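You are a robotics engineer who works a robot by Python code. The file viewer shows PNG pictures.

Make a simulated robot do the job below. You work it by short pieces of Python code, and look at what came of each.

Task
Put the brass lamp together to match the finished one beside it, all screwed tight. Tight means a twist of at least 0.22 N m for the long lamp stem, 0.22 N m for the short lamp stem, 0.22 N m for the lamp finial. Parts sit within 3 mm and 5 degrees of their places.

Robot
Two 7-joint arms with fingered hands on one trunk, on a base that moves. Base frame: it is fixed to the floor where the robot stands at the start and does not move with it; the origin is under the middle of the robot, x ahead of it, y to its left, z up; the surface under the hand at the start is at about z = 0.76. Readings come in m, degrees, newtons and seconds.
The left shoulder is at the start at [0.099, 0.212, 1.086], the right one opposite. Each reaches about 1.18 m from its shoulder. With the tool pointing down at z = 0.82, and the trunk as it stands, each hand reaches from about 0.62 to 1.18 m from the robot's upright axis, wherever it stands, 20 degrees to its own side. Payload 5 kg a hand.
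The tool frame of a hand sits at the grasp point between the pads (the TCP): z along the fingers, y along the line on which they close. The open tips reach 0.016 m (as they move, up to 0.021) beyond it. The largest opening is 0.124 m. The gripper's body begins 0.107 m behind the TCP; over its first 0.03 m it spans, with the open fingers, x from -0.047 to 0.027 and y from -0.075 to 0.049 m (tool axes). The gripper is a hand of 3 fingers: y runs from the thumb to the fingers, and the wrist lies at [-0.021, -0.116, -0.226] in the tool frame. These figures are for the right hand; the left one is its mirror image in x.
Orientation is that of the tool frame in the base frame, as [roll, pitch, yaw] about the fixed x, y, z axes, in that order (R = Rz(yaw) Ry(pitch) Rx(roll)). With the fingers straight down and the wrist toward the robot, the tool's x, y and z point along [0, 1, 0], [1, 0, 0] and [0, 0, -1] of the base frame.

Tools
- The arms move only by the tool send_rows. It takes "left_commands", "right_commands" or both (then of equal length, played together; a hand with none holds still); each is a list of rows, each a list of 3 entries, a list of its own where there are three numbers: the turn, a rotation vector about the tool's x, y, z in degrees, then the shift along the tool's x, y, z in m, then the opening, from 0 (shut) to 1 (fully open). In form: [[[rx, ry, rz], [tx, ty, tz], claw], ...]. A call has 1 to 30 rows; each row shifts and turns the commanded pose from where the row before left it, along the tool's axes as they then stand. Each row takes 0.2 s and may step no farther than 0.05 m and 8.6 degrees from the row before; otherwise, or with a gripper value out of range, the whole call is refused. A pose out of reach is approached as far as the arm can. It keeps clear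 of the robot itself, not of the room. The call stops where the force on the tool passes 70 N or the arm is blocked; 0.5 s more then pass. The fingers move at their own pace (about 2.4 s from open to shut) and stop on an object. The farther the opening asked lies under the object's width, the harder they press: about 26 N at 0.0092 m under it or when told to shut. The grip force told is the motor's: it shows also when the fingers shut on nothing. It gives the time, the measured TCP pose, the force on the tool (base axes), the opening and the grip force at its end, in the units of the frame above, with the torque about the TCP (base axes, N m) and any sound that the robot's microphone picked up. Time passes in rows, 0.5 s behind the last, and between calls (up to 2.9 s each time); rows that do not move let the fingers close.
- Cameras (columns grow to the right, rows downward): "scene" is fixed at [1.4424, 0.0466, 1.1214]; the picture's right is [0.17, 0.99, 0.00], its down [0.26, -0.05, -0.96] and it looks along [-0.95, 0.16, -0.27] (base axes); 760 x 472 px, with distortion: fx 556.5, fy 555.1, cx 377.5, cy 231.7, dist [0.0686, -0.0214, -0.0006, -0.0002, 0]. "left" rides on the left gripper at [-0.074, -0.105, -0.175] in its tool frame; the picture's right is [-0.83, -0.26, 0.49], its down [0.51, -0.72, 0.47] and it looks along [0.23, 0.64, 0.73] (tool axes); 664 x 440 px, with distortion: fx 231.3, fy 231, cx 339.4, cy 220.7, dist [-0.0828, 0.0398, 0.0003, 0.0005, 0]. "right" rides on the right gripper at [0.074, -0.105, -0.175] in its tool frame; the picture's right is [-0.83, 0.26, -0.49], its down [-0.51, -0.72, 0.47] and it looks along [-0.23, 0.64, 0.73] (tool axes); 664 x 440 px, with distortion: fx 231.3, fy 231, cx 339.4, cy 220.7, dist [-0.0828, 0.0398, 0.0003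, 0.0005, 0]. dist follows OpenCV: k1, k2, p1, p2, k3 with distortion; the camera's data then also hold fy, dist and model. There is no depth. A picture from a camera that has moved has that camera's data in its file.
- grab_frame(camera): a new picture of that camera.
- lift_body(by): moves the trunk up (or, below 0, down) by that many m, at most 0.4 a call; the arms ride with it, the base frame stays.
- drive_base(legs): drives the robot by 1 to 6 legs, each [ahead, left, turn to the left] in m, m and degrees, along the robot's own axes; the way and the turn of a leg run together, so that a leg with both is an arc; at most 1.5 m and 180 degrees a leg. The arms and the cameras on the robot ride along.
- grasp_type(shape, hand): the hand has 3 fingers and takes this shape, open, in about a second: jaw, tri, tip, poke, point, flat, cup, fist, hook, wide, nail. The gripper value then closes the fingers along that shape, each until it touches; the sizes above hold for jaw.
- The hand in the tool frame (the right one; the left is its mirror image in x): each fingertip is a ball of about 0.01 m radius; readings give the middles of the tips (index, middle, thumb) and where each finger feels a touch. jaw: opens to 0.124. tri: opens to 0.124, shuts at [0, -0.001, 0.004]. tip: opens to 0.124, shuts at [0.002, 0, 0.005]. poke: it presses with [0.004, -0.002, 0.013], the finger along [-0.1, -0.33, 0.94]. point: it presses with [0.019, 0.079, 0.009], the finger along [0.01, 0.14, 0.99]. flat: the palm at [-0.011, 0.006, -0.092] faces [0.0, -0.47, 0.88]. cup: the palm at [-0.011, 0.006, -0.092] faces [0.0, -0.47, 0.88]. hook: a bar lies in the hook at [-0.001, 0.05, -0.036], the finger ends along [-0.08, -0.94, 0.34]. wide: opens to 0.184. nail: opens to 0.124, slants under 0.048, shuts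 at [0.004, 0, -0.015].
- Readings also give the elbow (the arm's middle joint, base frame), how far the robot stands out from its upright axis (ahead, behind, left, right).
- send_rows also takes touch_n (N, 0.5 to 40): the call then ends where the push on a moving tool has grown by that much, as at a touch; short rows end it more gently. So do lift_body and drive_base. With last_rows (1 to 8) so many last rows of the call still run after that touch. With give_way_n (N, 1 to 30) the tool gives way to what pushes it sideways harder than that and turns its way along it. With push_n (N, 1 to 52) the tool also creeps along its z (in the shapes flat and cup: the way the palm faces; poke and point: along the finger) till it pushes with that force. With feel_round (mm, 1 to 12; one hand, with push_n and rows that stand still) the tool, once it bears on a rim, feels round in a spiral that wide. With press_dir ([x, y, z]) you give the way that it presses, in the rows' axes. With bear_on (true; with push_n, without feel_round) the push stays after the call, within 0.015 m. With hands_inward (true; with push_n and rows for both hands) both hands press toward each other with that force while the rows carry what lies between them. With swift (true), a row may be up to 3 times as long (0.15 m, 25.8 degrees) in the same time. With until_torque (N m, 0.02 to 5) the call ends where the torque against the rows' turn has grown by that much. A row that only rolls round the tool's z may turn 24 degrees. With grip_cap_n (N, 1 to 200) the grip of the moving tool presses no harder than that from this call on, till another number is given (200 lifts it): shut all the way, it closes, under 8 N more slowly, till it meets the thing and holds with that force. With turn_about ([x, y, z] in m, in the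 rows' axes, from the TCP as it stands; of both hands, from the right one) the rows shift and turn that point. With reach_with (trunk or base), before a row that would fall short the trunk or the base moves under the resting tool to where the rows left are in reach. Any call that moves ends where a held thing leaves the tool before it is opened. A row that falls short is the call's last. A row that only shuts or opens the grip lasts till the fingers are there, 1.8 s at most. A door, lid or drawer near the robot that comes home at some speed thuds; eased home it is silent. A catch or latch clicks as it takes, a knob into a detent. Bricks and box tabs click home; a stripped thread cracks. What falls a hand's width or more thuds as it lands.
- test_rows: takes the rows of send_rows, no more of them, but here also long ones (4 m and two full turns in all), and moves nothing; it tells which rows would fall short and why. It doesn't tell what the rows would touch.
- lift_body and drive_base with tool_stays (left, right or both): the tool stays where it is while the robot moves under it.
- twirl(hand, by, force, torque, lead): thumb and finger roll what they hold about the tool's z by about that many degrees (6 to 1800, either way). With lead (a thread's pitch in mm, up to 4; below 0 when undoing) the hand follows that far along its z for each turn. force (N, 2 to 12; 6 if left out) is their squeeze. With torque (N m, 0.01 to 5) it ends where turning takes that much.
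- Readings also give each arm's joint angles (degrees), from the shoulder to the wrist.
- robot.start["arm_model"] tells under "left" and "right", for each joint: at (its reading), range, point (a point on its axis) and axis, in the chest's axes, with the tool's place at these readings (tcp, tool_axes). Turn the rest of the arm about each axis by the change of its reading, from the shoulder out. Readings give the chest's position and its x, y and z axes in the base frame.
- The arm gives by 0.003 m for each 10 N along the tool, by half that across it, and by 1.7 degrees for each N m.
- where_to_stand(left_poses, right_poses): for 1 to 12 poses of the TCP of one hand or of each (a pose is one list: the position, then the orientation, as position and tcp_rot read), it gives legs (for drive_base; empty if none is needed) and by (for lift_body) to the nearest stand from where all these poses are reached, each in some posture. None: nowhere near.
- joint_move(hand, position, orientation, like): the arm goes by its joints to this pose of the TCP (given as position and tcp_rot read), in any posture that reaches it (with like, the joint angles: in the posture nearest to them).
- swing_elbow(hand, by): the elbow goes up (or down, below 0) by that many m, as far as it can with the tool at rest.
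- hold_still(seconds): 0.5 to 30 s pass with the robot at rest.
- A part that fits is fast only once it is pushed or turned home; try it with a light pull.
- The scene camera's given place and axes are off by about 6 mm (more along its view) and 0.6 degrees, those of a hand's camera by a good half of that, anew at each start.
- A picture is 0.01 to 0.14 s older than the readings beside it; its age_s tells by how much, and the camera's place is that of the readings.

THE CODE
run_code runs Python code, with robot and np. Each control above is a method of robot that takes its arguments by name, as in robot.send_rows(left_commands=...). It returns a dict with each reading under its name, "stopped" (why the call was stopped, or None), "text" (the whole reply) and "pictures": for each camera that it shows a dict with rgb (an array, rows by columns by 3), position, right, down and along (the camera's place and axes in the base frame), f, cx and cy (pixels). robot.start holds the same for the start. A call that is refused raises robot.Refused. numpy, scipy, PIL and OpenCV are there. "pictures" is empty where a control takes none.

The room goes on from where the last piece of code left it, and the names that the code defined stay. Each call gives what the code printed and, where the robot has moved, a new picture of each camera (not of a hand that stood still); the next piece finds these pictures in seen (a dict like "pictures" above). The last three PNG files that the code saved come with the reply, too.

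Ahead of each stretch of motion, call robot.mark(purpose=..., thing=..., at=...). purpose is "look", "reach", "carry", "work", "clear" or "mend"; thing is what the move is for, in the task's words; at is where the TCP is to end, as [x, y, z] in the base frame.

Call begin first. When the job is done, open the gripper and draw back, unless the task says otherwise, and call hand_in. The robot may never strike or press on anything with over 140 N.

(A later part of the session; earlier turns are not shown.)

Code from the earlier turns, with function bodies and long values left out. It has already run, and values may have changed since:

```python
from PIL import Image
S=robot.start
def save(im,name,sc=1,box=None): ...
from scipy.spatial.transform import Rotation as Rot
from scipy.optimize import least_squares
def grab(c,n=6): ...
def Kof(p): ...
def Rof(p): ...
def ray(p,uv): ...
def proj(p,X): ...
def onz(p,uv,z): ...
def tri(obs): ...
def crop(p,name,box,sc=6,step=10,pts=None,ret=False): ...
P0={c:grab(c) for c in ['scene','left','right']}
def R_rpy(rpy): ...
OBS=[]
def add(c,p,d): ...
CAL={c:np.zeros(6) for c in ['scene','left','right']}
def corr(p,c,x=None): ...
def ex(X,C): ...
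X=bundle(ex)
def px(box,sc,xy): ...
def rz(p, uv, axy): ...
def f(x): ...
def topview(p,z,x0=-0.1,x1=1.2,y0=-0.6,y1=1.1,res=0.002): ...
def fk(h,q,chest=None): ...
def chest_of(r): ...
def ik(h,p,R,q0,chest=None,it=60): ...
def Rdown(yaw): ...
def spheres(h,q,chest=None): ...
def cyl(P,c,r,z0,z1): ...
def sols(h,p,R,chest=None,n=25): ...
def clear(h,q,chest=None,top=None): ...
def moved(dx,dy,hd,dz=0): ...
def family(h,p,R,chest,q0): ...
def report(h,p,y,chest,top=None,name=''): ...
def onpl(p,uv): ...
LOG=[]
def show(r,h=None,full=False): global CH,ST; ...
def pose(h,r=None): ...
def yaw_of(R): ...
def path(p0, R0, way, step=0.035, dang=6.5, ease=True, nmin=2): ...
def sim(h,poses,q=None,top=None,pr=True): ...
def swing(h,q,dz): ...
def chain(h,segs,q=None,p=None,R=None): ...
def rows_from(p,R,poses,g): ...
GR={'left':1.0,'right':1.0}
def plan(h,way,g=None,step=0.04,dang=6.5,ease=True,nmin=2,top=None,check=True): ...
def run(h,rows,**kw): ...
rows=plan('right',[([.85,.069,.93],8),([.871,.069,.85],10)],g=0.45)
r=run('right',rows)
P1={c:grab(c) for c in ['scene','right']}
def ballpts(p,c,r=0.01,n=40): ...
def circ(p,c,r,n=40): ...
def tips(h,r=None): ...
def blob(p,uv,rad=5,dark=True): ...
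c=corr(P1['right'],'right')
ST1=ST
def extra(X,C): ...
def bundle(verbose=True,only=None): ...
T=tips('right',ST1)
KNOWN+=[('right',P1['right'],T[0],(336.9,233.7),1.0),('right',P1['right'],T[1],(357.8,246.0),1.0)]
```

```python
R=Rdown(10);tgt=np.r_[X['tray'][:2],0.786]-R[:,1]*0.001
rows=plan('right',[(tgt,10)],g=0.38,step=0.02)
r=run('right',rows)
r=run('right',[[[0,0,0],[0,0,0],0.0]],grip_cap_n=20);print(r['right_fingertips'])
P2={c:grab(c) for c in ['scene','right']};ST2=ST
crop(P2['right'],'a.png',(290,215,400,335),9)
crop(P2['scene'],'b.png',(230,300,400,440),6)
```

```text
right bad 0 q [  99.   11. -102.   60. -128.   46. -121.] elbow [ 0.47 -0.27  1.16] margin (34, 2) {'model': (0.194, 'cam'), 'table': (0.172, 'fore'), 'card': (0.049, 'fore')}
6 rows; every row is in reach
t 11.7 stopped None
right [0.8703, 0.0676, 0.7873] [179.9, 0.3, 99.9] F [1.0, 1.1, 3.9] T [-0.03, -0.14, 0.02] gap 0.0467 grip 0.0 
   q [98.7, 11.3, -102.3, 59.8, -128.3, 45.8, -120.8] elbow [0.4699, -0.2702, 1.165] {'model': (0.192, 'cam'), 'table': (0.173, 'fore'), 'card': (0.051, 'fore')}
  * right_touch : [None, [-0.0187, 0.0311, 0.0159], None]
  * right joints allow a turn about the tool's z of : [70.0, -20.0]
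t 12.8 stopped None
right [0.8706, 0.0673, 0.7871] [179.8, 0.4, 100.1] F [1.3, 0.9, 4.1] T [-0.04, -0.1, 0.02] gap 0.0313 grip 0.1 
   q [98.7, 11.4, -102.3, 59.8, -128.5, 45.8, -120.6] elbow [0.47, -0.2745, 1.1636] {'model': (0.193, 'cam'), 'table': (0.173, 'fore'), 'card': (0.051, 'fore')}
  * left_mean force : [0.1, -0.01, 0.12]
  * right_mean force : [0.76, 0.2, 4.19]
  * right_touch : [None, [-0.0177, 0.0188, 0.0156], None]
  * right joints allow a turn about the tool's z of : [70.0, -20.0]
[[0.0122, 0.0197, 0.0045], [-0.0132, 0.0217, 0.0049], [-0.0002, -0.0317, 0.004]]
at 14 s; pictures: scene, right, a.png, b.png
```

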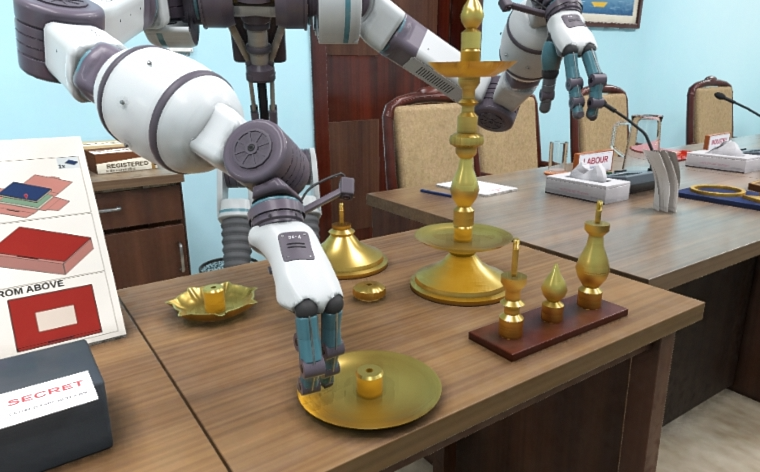

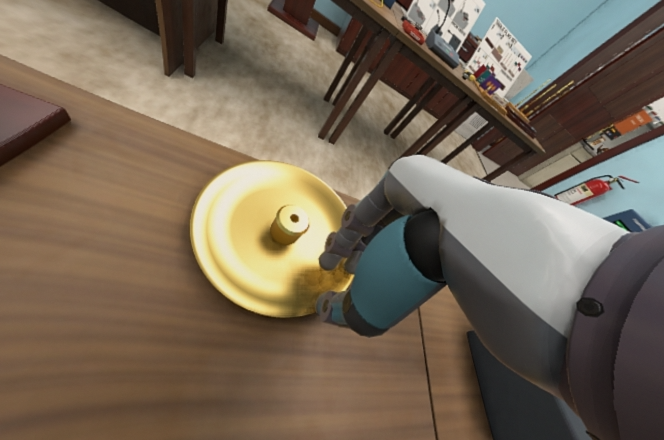

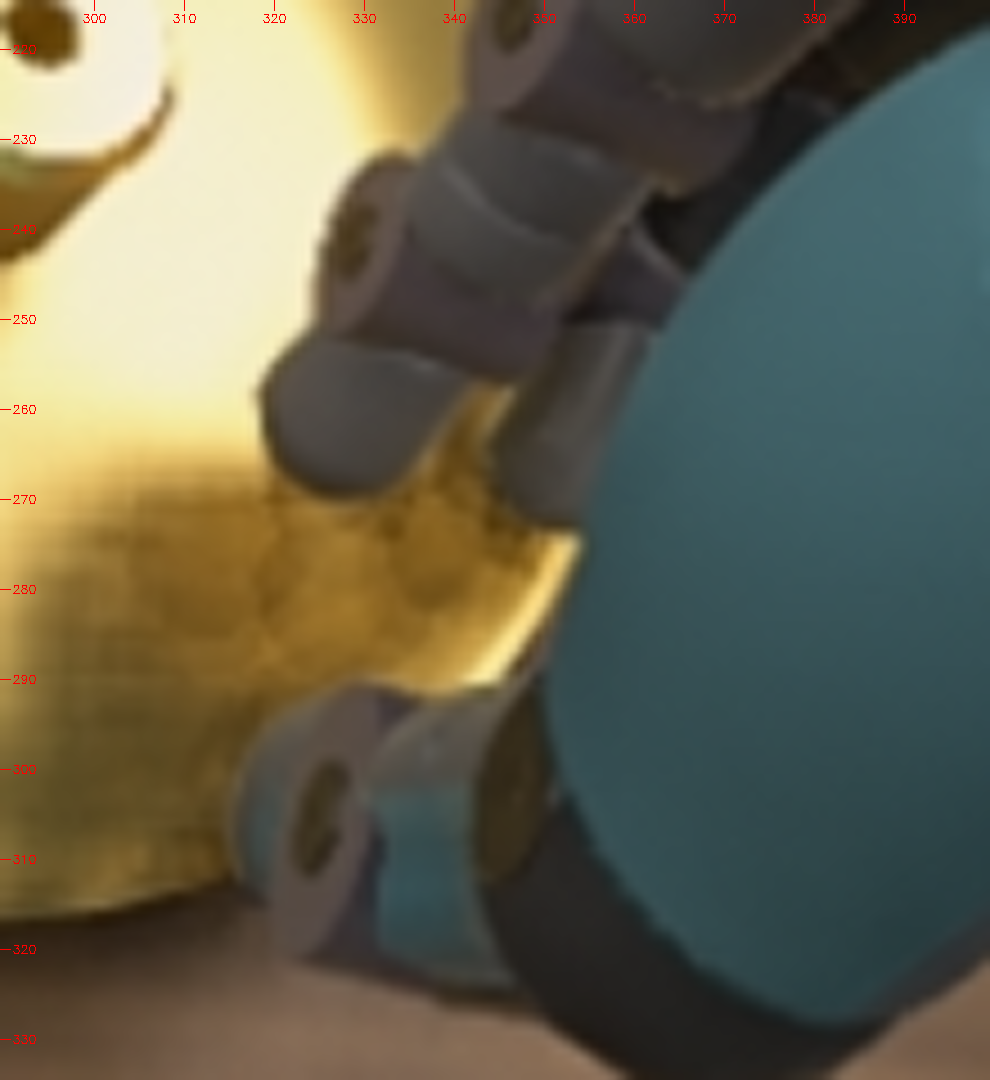

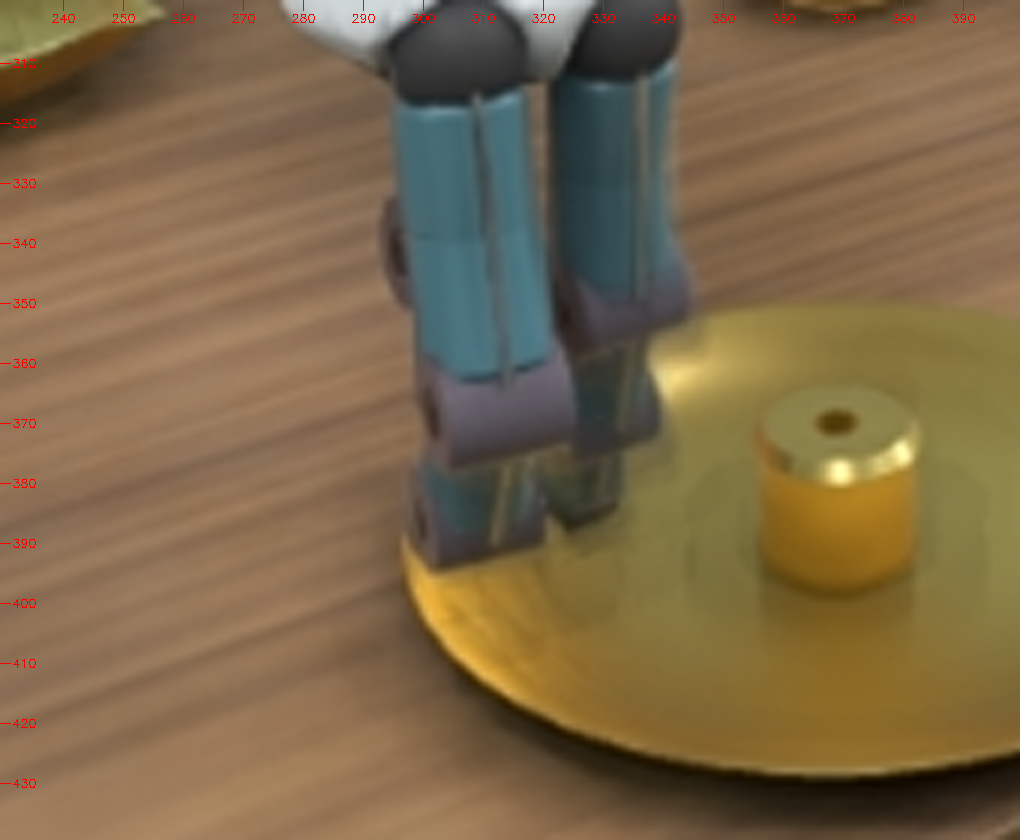

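```python
P3={c:grab(c) for c in ['scene','right','left']}
print(LOG[-2]['text'][:1500])
us=blob(P3['scene'],(369.1,369.9),5);ur=blob(P3['right'],(294.5,218.4),7);print(us,ur,blob(P2['scene'],(369.1,369.9),5))
print(tri([(corr(P3['scene'],'scene'),us),(corr(P3['right'],'right'),ur)]))
d=np.abs(P3['scene']['rgb'].astype(int)-P0['scene']['rgb']).sum(2)
Image.fromarray(np.clip(d*2,0,255).astype(np.uint8)).save('a.png')
save(P3['right']['rgb'],'b.png',2);save(P3['scene']['rgb'],'c.png',2)
```

```text
time_s: 11.7
left_position: [0.4711, 0.5508, 1.0495]
left_tcp_rot: [-180.0, 0.1, 90.1]
left_contact_force: [0.2, 0.4, -0.2]
left_wrist_torque: [-0.02, -0.02, -0.02]
left_finger_gap: 0.1235
left_gripper_force: 0.0
left_shape: jaw
left_fingertips: [[-0.0091, 0.0704, 0.0046], [0.0158, 0.0716, 0.0055], [-0.0001, -0.0718, 0.0017]]
left_joint angles: [11.6, 55.1, 36.1, 123.4, 61.9, -88.8, 9.8]
left_elbow: [-0.0131, 0.6175, 1.0298]
right_position: [0.8703, 0.0676, 0.7873]
right_tcp_rot: [179.9, 0.3, 99.9]
right_contact_force: [1.0, 1.1, 3.9]
right_wrist_torque: [-0.03, -0.14, 0.02]
right_finger_gap: 0.0467
right_gripper_force: 0.0
right_shape: tri
right_fingertips: [[0.012, 0.0336, 0.0046], [-0.0122, 0.033, 0.0055], [0.0002, -0.0341, 0.0038]]
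right_touch: [-, [-0.0187, 0.0311, 0.0159], -]
right_joint angles: [98.7, 11.3, -102.3, 59.8, -128.3, 45.8, -120.8]
right_elbow: [0.4699, -0.2702, 1.165]
right joints allow a turn about the tool's z of: [70.0, -20.0]
trunk travel left (down, up): [-0.475, 0.089]
robot x, y, heading: [-0.0483, -0.0049, 0.2]
stands out: [1.002, 0.26, 0.701, 0.362]
chest position: [-0.0098, 0.0007, 1.295]
chest axes: [[0.9229, 0.0002, -0.3851], [-0.0002, 1.0, 0.0002], [0.3851, -0.0001, 0.9229]]
(np.float64(368.96034629518135), np.float64(369.9911765316503)) (np.float64(294.04098720027605), np.float64(217.8790079896509)) (np.float64(368.9455797135283), np.float64(370.00204919095864))
(array([0.8795, 0.1298, 0.7907]), [0.0006, 0.0006])
at 14 s; pictures: a.png, b.png, c.png
```

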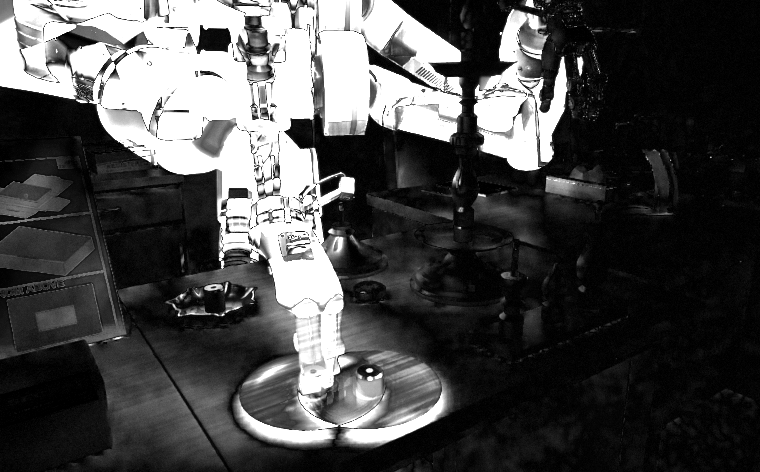

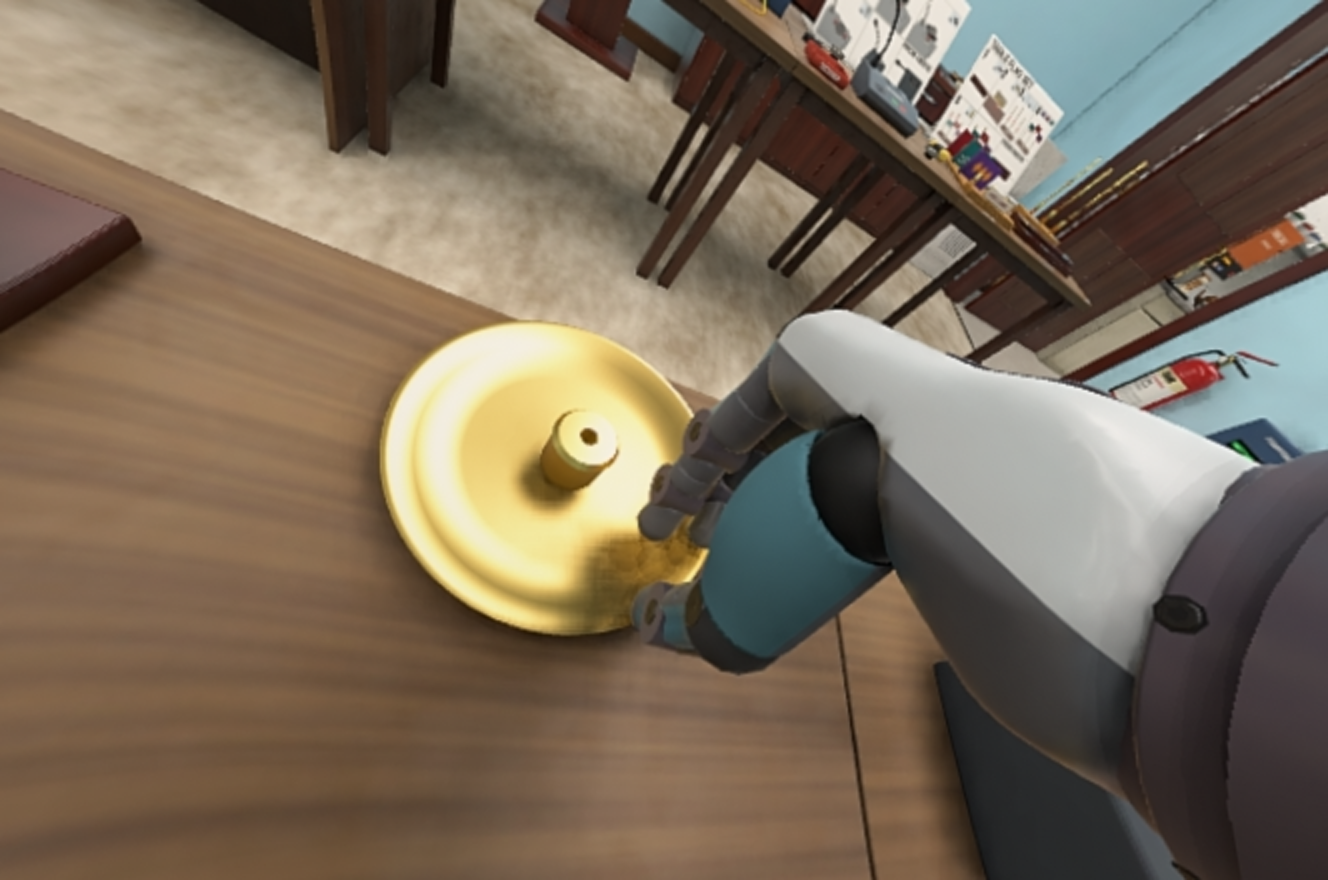

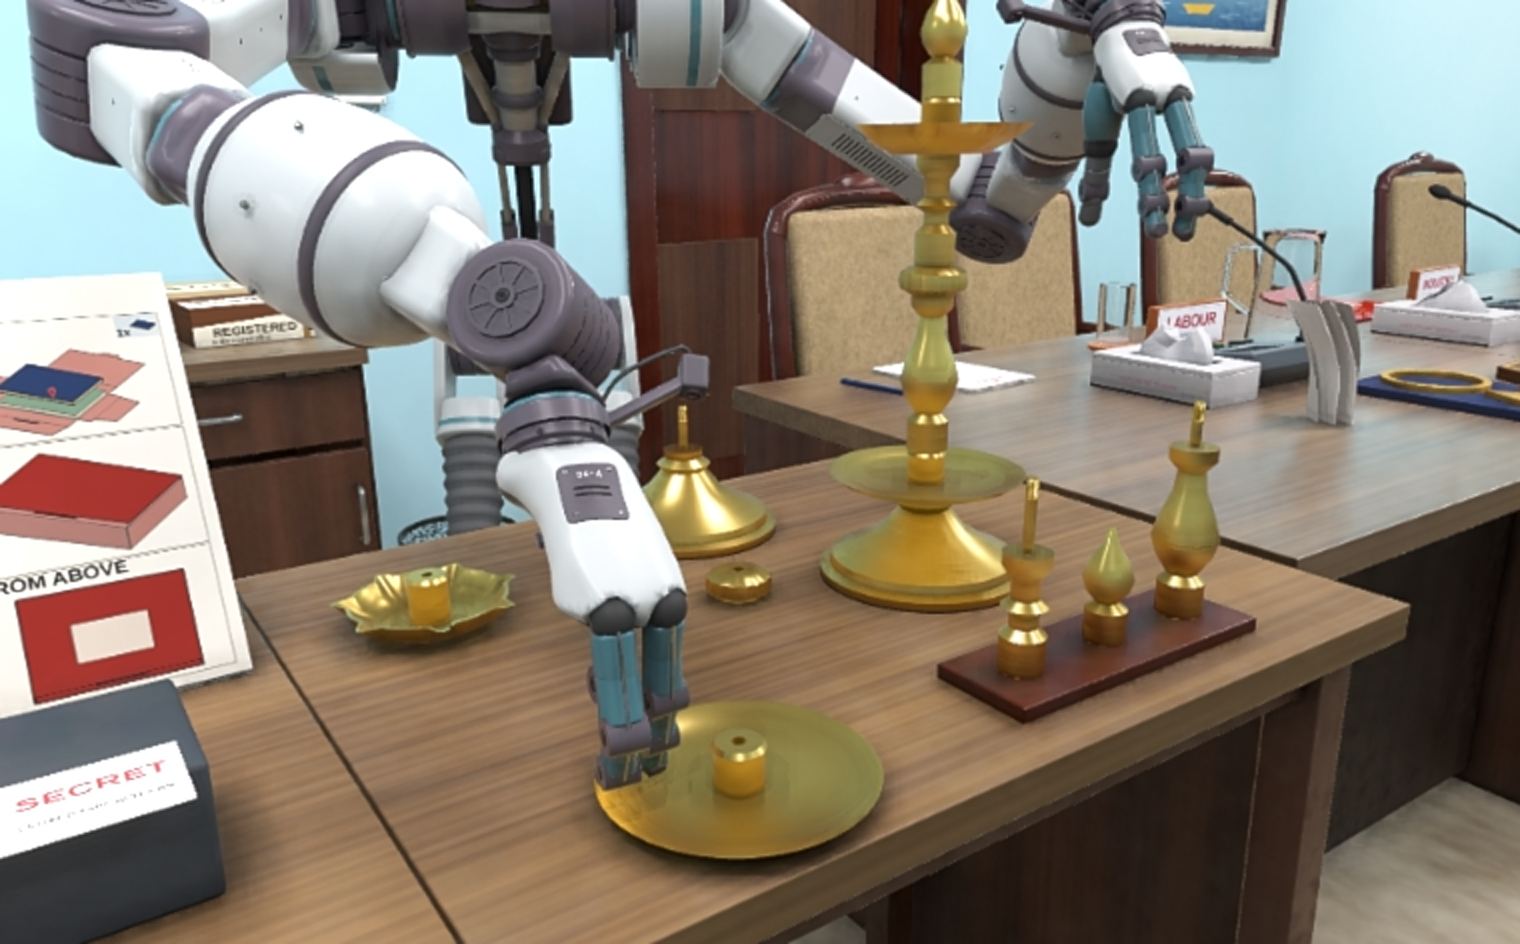

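```python
TR=np.array([0.8793,0.1298])
robot.mark(purpose='mend',thing='drip tray',at=[0.879,0.130,0.786])
p,R=pose('right');R=Rdown(10)
ps=[(p+[0,0,0.008],R),(p+[0.001,0.006,0.022],R),(p+[0.003,0.025,0.031],R),(np.r_[TR+[-0.003,-0.012],0.818],R),(np.r_[TR-R[:2,1]*0.001,0.814],R)]
rows=rows_from(*pose('right'),ps,[0.25,0.42,0.42,0.42,0.42])
r=run('right',rows)
P4={c:grab(c,3) for c in ['scene','right']}
cr=corr(P4['right'],'right');cs=corr(P4['scene'],'scene')
crop(P4['right'],'a.png',(280,215,400,335),8,pts=circ(cr,np.r_[TR,0.791],.004,12))
crop(P4['scene'],'b.png',(290,300,450,440),6,pts=circ(cs,np.r_[TR,0.791],.004,12))
```

```text
t 15.2 stopped None
right [0.877, 0.1316, 0.8146] [-179.6, 0.1, 100.0] F [0.1, -0.7, 0.2] T [0.02, 0.01, 0.02] gap 0.0496 grip 0.2 
   q [99.8, 4.4, -101.1, 53.6, -125.1, 48.2, -122.8] elbow [0.4754, -0.2129, 1.1713] {'model': (0.178, 'cam'), 'table': (0.2, 'fore'), 'card': (0.089, 'fore')}
  * right joints allow a turn about the tool's z of : [60.0, -30.0]
at 15 s; pictures: scene, right, a.png, b.png
```

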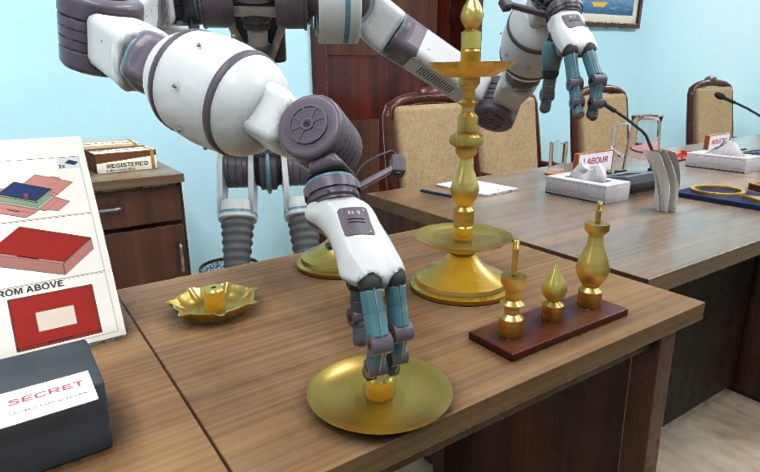

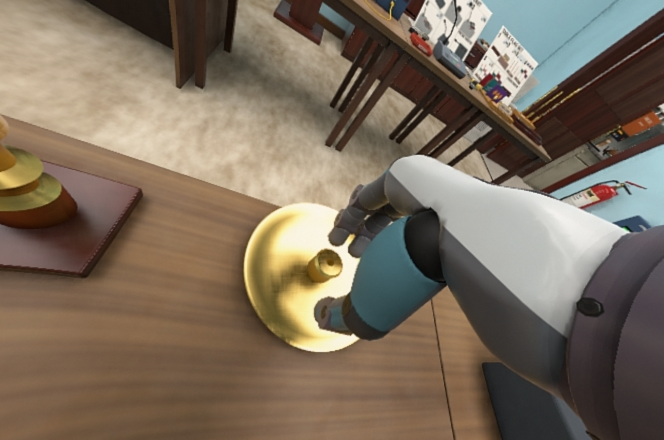

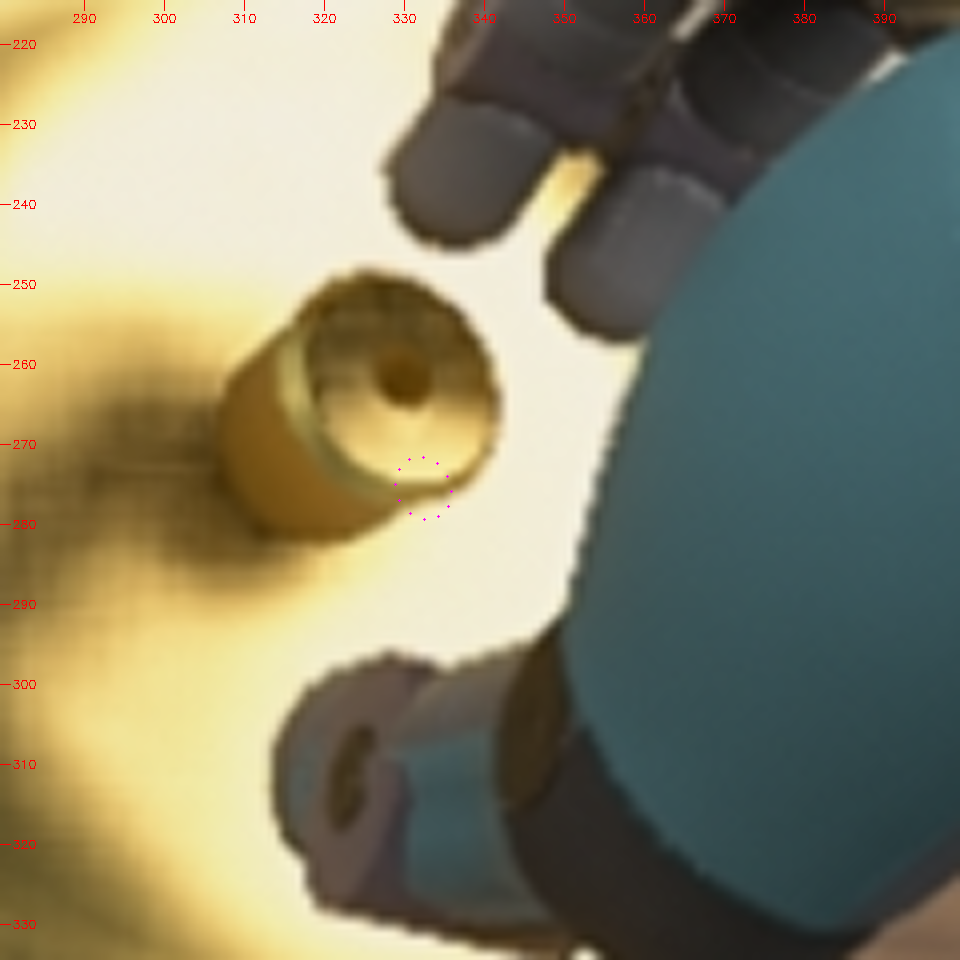

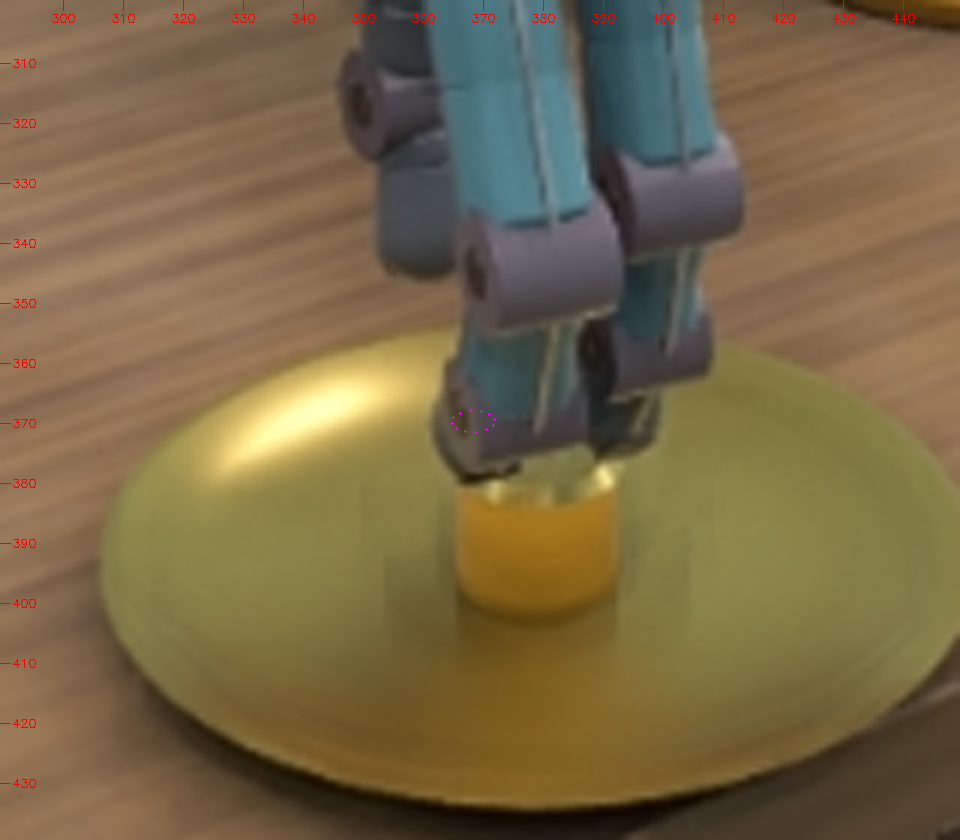

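```python
uv=px((280,215),8,(404,378));TR=onz(cr,uv,0.791);print(uv,TR,rz(cs,px((290,300),6,(537,560)),TR))
R=Rdown(10);tgt=np.r_[TR[:2],0.786]-R[:,1]*0.001
p,_=pose('right')
ps=[(np.r_[p[:2]*.4+tgt[:2]*.6,0.8135],R),(np.r_[tgt[:2],0.810],R),(np.r_[tgt[:2],0.802],R),(np.r_[tgt[:2],0.792],R),(tgt,R)]
r=run('right',rows_from(*pose('right'),ps,0.42),touch_n=4)
P5={c:grab(c,3) for c in ['scene','right']}
cr=corr(P5['right'],'right');cs=corr(P5['scene'],'scene')
crop(P5['right'],'a.png',(280,215,400,335),8,pts=circ(cr,TR,.004,12))
```

```text
(330.0625, 261.8125) [0.8904 0.1391 0.791 ] (1.1, 0.7671)
t 17.2 stopped None
right [0.8922, 0.1403, 0.7844] [179.8, -0.2, 100.1] F [-0.2, 0.3, 1.0] T [-0.01, -0.05, 0.02] gap 0.0496 grip 0.0 
   q [97.4, 1.0, -101.2, 46.0, -124.6, 44.4, -125.5] elbow [0.471, -0.1843, 1.1517] {'model': (0.165, 'cam'), 'table': (0.17, 'fore'), 'card': (0.088, 'fore')}
  * right joints allow a turn about the tool's z of : [50.0, -20.0]
at 17 s; pictures: scene, right, a.png
```

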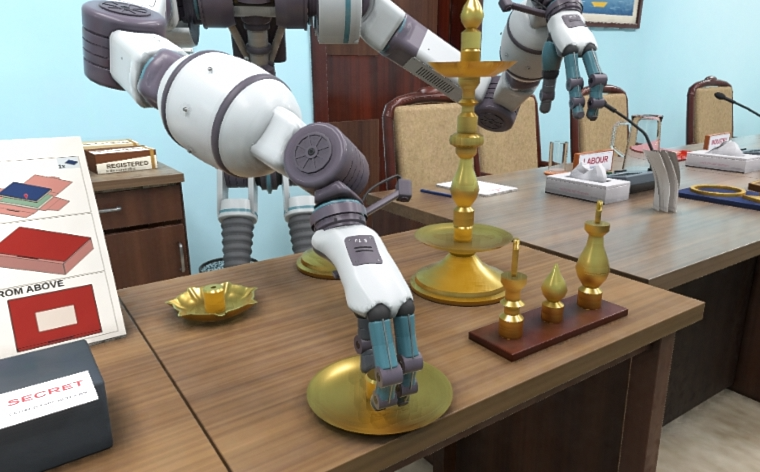

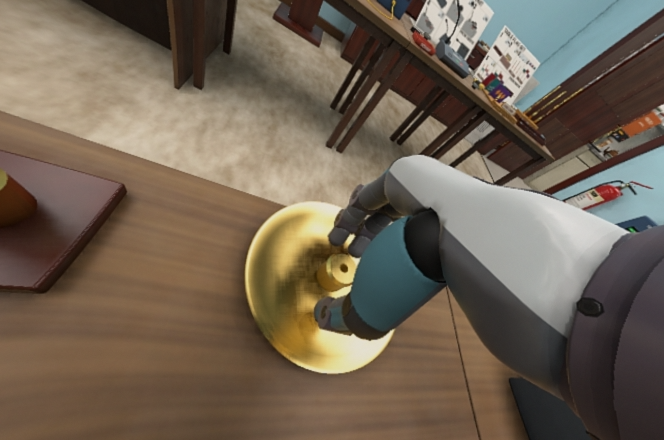

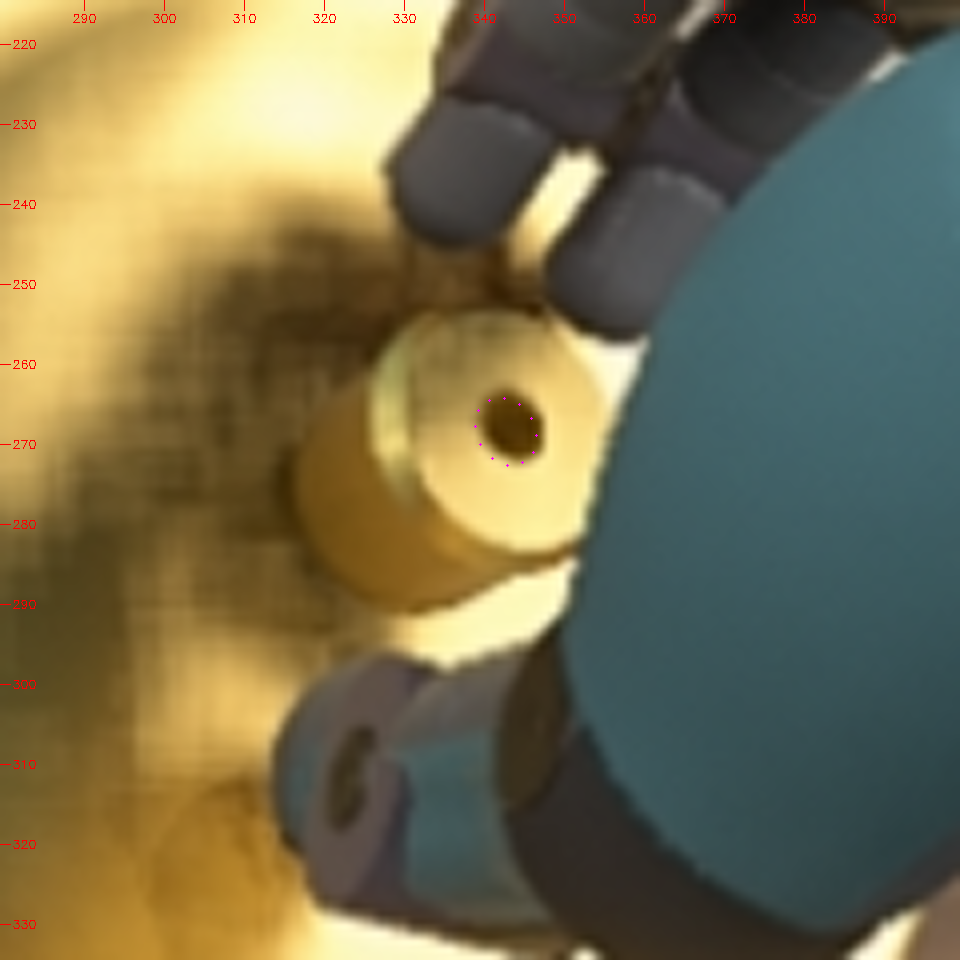

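```python
ST5=ST
add('right',P4['right'],dict(tray2=px((280,215),8,(404,378))));add('right',P5['right'],dict(tray2=blob(P5['right'],(343.4,267.8),7)))
robot.mark(purpose='reach',thing='drip tray',at=[0.891,0.140,0.785])
r=run('right',[[[0,0,0],[0,0,0],0.0]],grip_cap_n=20);print(r['right_fingertips'])
P6={c:grab(c,3) for c in ['scene','right']};ST6=ST
cr=corr(P6['right'],'right')
crop(P6['right'],'a.png',(230,190,410,390),5,pts=circ(cr,TR,.004,12))
```

```text
t 18.9 stopped None
right [0.8915, 0.1384, 0.7846] [179.8, -0.2, 100.1] F [-1.7, -0.5, 0.2] T [0.0, 0.01, -0.01] gap 0.0208 grip 20.3 
   q [97.4, 1.0, -101.2, 45.9, -124.6, 44.4, -125.5] elbow [0.4675, -0.1846, 1.1555] {'model': (0.166, 'cam'), 'table': (0.17, 'fore'), 'card': (0.087, 'fore')}
  * left_mean force : [-0.07, -0.07, -0.05]
  * right_mean force : [0.2, -0.08, 0.01]
  * right_touch : [[0.0065, 0.0154, 0.0049], [-0.0077, 0.0125, 0.0045], [0.0012, -0.0118, 0.0029]]
  * right joints allow a turn about the tool's z of : [50.0, -20.0]
[[0.0116, 0.0201, 0.0048], [-0.0128, 0.0182, 0.0046], [-0.0002, -0.0207, 0.0035]]
at 19 s; pictures: scene, right, a.png
```

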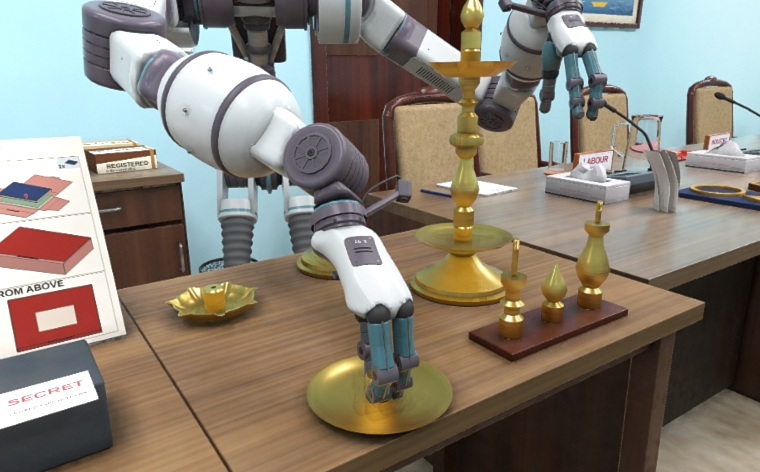

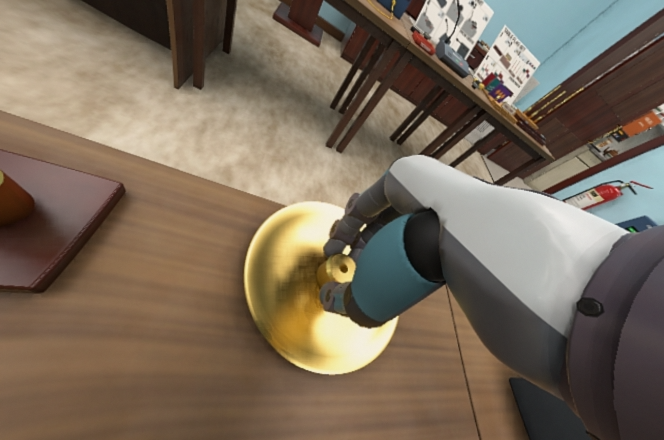

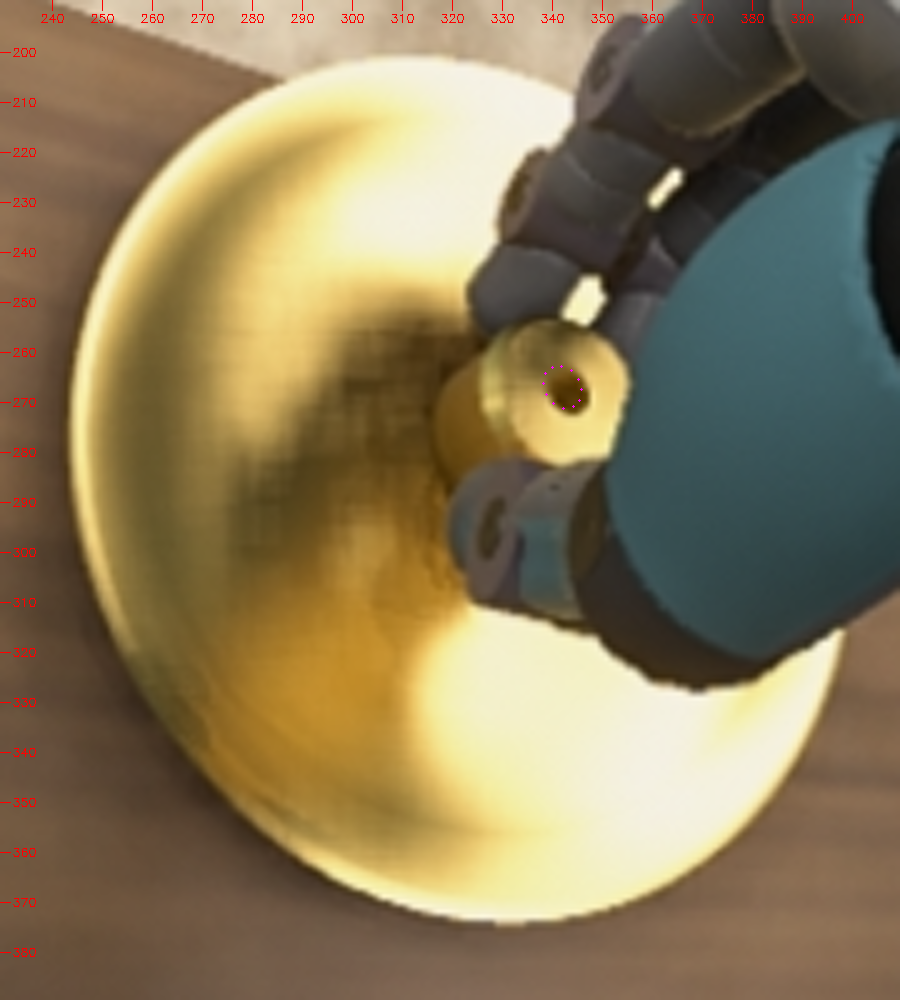

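```python
for L in LOG[1:]:
    print(L['time_s'],L['left_position'],L['left_tcp_rot'],(fk('left',L['left_joint angles'],chest_of(L))[0]),L['right_position'],fk('right',L['right_joint angles'],chest_of(L))[0],L['chest position'])
def toolcam(pic,h,st):
    # camera in the tool frame (with calibration)
    c=corr(pic,h);p,R=pose(h,st);q=dict(c)
    q['position']=R.T@(c['position']-p)
    for k in('right','down','along'):q[k]=R.T@c[k]
    return q
TC=toolcam(P6['right'],'right',ST6);print(TC['position'],toolcam(P5['right'],'right',ST5)['position'],toolcam(P1['right'],'right',ST1)['position'])
uv6=blob(P6['right'],(343.2,267.8),7);print(uv6,onz(TC,uv6,-0.0064))
```

```text
5.5 [0.4735, 0.5517, 1.0473] [-179.9, 0.1, 90.1] [0.4736 0.5518 1.0491] [0.6912, 0.067, 1.0938] [0.6922 0.0668 1.0952] [-0.0066, 0.0004, 1.2925]
6.8 [0.473, 0.5518, 1.0475] [-180.0, 0.1, 90.1] [0.4723 0.5508 1.0481] [0.6907, 0.067, 1.0942] [0.6912 0.0657 1.0948] [-0.0082, 0.0001, 1.2954]
7.7 [0.4716, 0.5509, 1.0491] [-180.0, 0.1, 90.1] [0.4721 0.5512 1.049 ] [0.6911, 0.0663, 1.0953] [0.691  0.0663 1.0962] [-0.0086, 0.0002, 1.2955]
10.1 [0.4716, 0.5506, 1.0495] [-180.0, 0.1, 90.1] [0.4724 0.5508 1.05  ] [0.8706, 0.0677, 0.8494] [0.8703 0.0678 0.8506] [-0.0087, -0.0002, 1.2955]
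11.7 [0.4711, 0.5508, 1.0495] [-180.0, 0.1, 90.1] [0.4709 0.5515 1.0484] [0.8703, 0.0676, 0.7873] [0.8694 0.0688 0.7879] [-0.0098, 0.0007, 1.295]
12.8 [0.4713, 0.5509, 1.0491] [-180.0, 0.1, 90.1] [0.4712 0.5519 1.0485] [0.8706, 0.0673, 0.7871] [0.8705 0.0671 0.7876] [-0.0095, 0.0009, 1.2949]
15.2 [0.4718, 0.5507, 1.0493] [-180.0, 0.1, 90.1] [0.4734 0.5508 1.0493] [0.877, 0.1316, 0.8146] [0.878  0.1316 0.8138] [-0.0077, -0.0001, 1.295]
17.2 [0.4717, 0.551, 1.0492] [-180.0, 0.1, 90.1] [0.4729 0.5511 1.0484] [0.8922, 0.1403, 0.7844] [0.8923 0.1387 0.7852] [-0.0077, 0.0002, 1.295]
18.9 [0.4716, 0.5509, 1.0491] [-180.0, 0.1, 90.1] [0.4728 0.551  1.0483] [0.8915, 0.1384, 0.7846] [0.8928 0.1377 0.7851] [-0.0079, 0.0001, 1.2949]
[ 0.0728 -0.1039 -0.1769] [ 0.0726 -0.1049 -0.1792] [ 0.074  -0.1048 -0.1771]
(np.float64(342.6402546467345), np.float64(267.12936963565056)) [ 0.0003 -0.0009 -0.0064]
at 19 s; pictures: none, as the robot has not moved
```

```python
def mount(h):
    sx=1 if h=='right' else -1
    pic=S['pictures'][h];p,R=pose(h,S)
    return R.T@(pic['position']-p),Rof(pic)@R
for h in('left','right'):print(mount(h))
for n,P in [('P0',P0),('P3',P3)]:print(n,P['left']['position'],P['left']['along'])
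for n,P in [('S',S['pictures']),('P0',P0),('P2',P2),('P3',P3),('P5',P5),('P6',P6)]:print(n,P['right']['position'],P['right']['along'])
print(ST['pictures']['right']['position'],seen['right']['position'])
for i in range(3):
    g=robot.grab_frame(camera='right');print(g['pictures']['right']['position'],list(g.keys()))
print(robot.grab_frame(camera='left')['pictures']['left']['position'])
```

```text
(array([-0.0727, -0.1063, -0.1756]), array([[-0.8283, -0.2638,  0.4943],
       [ 0.5097, -0.7211,  0.4694],
       [ 0.2326,  0.6407,  0.7317]]))
(array([ 0.0742, -0.1072, -0.1752]), array([[-0.8297,  0.2636, -0.492 ],
       [-0.5081, -0.7216,  0.4702],
       [-0.2311,  0.6402,  0.7327]]))
P0 [0.3656 0.4784 1.2244] [ 0.6403  0.2324 -0.7321]
P3 [0.3662 0.4788 1.2238] [ 0.641   0.2313 -0.7319]
S [0.5849 0.1407 1.2702] [ 0.6414 -0.2311 -0.7316]
P0 [0.5849 0.1407 1.2702] [ 0.6414 -0.2311 -0.7316]
P2 [0.7535 0.1226 0.9601] [ 0.6721 -0.1228 -0.7303]
P3 [0.7535 0.1226 0.9601] [ 0.6721 -0.1228 -0.7303]
P5 [0.7746 0.193  0.9613] [ 0.6735 -0.1133 -0.7304]
P6 [0.7748 0.1914 0.9592] [ 0.6743 -0.1141 -0.7297]
Traceback (most recent call last):
  File "code27", line 9, in <module>
    print(ST['pictures']['right']['position'],seen['right']['position'])
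          ~~~~~~~~~~~~~~^^^^^^^^^
KeyError: 'right'
at 19 s; pictures: none, as the robot has not moved
```

```python
def rawpose(h,r): return np.array(r[h+'_position']),R_rpy(r[h+'_tcp_rot'])
smp=[(S['pictures']['right'],S),(P1['right'],ST1),(P2['right'],ST2),(P5['right'],ST5),(P6['right'],ST6)]
mp=np.mean([rawpose('right',s)[1].T@(p['position']-rawpose('right',s)[0]) for p,s in smp],0)
mR=Rot.from_matrix([Rof(p)@rawpose('right',s)[1] for p,s in smp]).mean().as_matrix();print(mp,mR)
Fx=np.diag([-1.,1,1])
MOUNT={'right':(np.array([.074,-.105,-.175]),mR),'left':(np.array([-.074,-.105,-.175]),Fx@mR@Fx)};print(MOUNT['left'])
EST={}
def measure(h,r):
    ps=[rawpose(h,r)]
    pic=robot.grab_frame(camera=h)['pictures'][h];R=Rof(pic).T@MOUNT[h][1];ps.append((pic['position']-R@MOUNT[h][0],R))
    a=fk(h,r[h+'_joint angles'],chest_of(r))
    p=(ps[0][0]+ps[1][0])*0.4+a[0]*0.2
    return p,Rot.from_matrix([ps[0][1],ps[1][1],a[1]]).mean().as_matrix()
def update(h,r,pred=None,q=0.0004):
    p,R=measure(h,r);vm=0.0005**2
    if pred is None or np.linalg.norm(pred[0]-p)>0.0028: EST[h]=(p,R,vm);return
    vp=EST[h][2]+q*q;k=vp/(vp+vm)
    EST[h]=(pred[0]+k*(p-pred[0]),Rot.from_rotvec(Rot.from_matrix(R@pred[1].T).as_rotvec()*max(k,.6)).as_matrix()@pred[1],vp*(1-k))
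def pose(h,r=None): return rawpose(h,r) if r is not None else (EST[h][0].copy(),EST[h][1].copy())
def run(h,rows,**kw):
    p,R=pose(h);L=0
    for rv,t,g in rows: p=p+R@np.array(t);R=R@Rot.from_rotvec(np.radians(rv)).as_matrix();L+=np.linalg.norm(t)
    r=robot.send_rows(**{h+'_commands':rows},**kw);GR[h]=rows[-1][2];show(r,h)
    free=r['stopped'] is None and 'push_n' not in kw
    update(h,r,(p,R) if free else None,q=0.0002+min(L,0.3)*0.002)
    print('   est',EST[h][0],Rot.from_matrix(EST[h][1]).as_euler('xyz',degrees=True).round(2),'aim',p)
    return r
def snap(h,n=5):
    pic=grab(h,n)
    if h!='scene':
        p,R=pose(h);pic['position']=p+R@MOUNT[h][0];pic['right'],pic['down'],pic['along']=MOUNT[h][1]@R.T;pic['tool']=(p,R)
    return pic
def tips(h): 
    p,R=pose(h);return np.array(ST[h+'_fingertips'])@R.T+p
def tcam(h):
    q=dict(S['pictures'][h]);q['position']=MOUNT[h][0];q['right'],q['down'],q['along']=MOUNT[h][1];return corr(q,h)
update('left',ST);update('right',ST);print(EST)
print(onz(tcam('right'),uv6,-0.0064))
robot.mark(purpose='carry',thing='drip tray',at=[0.426,0.148,0.864])
p,R=pose('right')
rows=plan('right',[(p+[-0.002,0,0.03],10),([.80,.10,.88],13),([.66,.07,.92],24),([.535,.11,.925],35)],g=0,step=0.035)
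r=run('right',rows)
P7={c:snap(c) for c in ['scene','right']}
crop(P7['right'],'a.png',(60,180,420,440),4)
crop(P7['scene'],'b.png',(250,120,400,290),7)
```

```text
[ 0.0738 -0.1058 -0.1751] [[-0.8303  0.2615 -0.4922]
 [-0.5065 -0.7224  0.4707]
 [-0.2325  0.6401  0.7323]]
(array([-0.074, -0.105, -0.175]), array([[-0.8303, -0.2615,  0.4922],
       [ 0.5065, -0.7224,  0.4707],
       [ 0.2325,  0.6401,  0.7323]]))
{'left': (array([0.4719, 0.5516, 1.0488]), array([[ 0.0004,  1.    , -0.0005],
       [ 1.    , -0.0004, -0.0004],
       [-0.0004, -0.0005, -1.    ]]), 2.5e-07), 'right': (array([0.8919, 0.1379, 0.7847]), array([[-0.1742,  0.9847,  0.0035],
       [ 0.9847,  0.1742,  0.0038],
       [ 0.0032,  0.0041, -1.    ]]), 2.5e-07)}
[ 0.0011 -0.0011 -0.0064]
right bad 0 q [ 108.   28. -104.  120. -137.   62. -109.] elbow [ 0.45 -0.41  1.25] margin (24, 4) {'model': (0.126, 'fing'), 'table': (0.185, 'fore'), 'card': (0.091, 'fore')}
15 rows; every row is in reach
t 22.6 stopped None
right [0.5346, 0.1104, 0.9254] [-179.8, -0.1, 124.9] F [-0.2, 1.2, -5.0] T [0.02, -0.01, -0.01] gap 0.0188 grip 19.5 
   q [109.2, 28.1, -103.9, 120.6, -136.4, 62.3, -108.4] elbow [0.4484, -0.406, 1.2492] {'model': (0.128, 'fing'), 'table': (0.312, 'fore'), 'card': (0.142, 'fore')}
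  * right_touch : [[0.0072, 0.0148, 0.0048], [-0.0079, 0.0131, 0.0052], [0.0011, -0.0116, 0.0029]]
  * right joints allow a turn about the tool's z of : [310.0, -40.0]
   est [0.5345 0.11   0.9254] [-179.86   -0.11  124.95] aim [0.535 0.11  0.925]
at 23 s; pictures: scene, right, a.png, b.png
```

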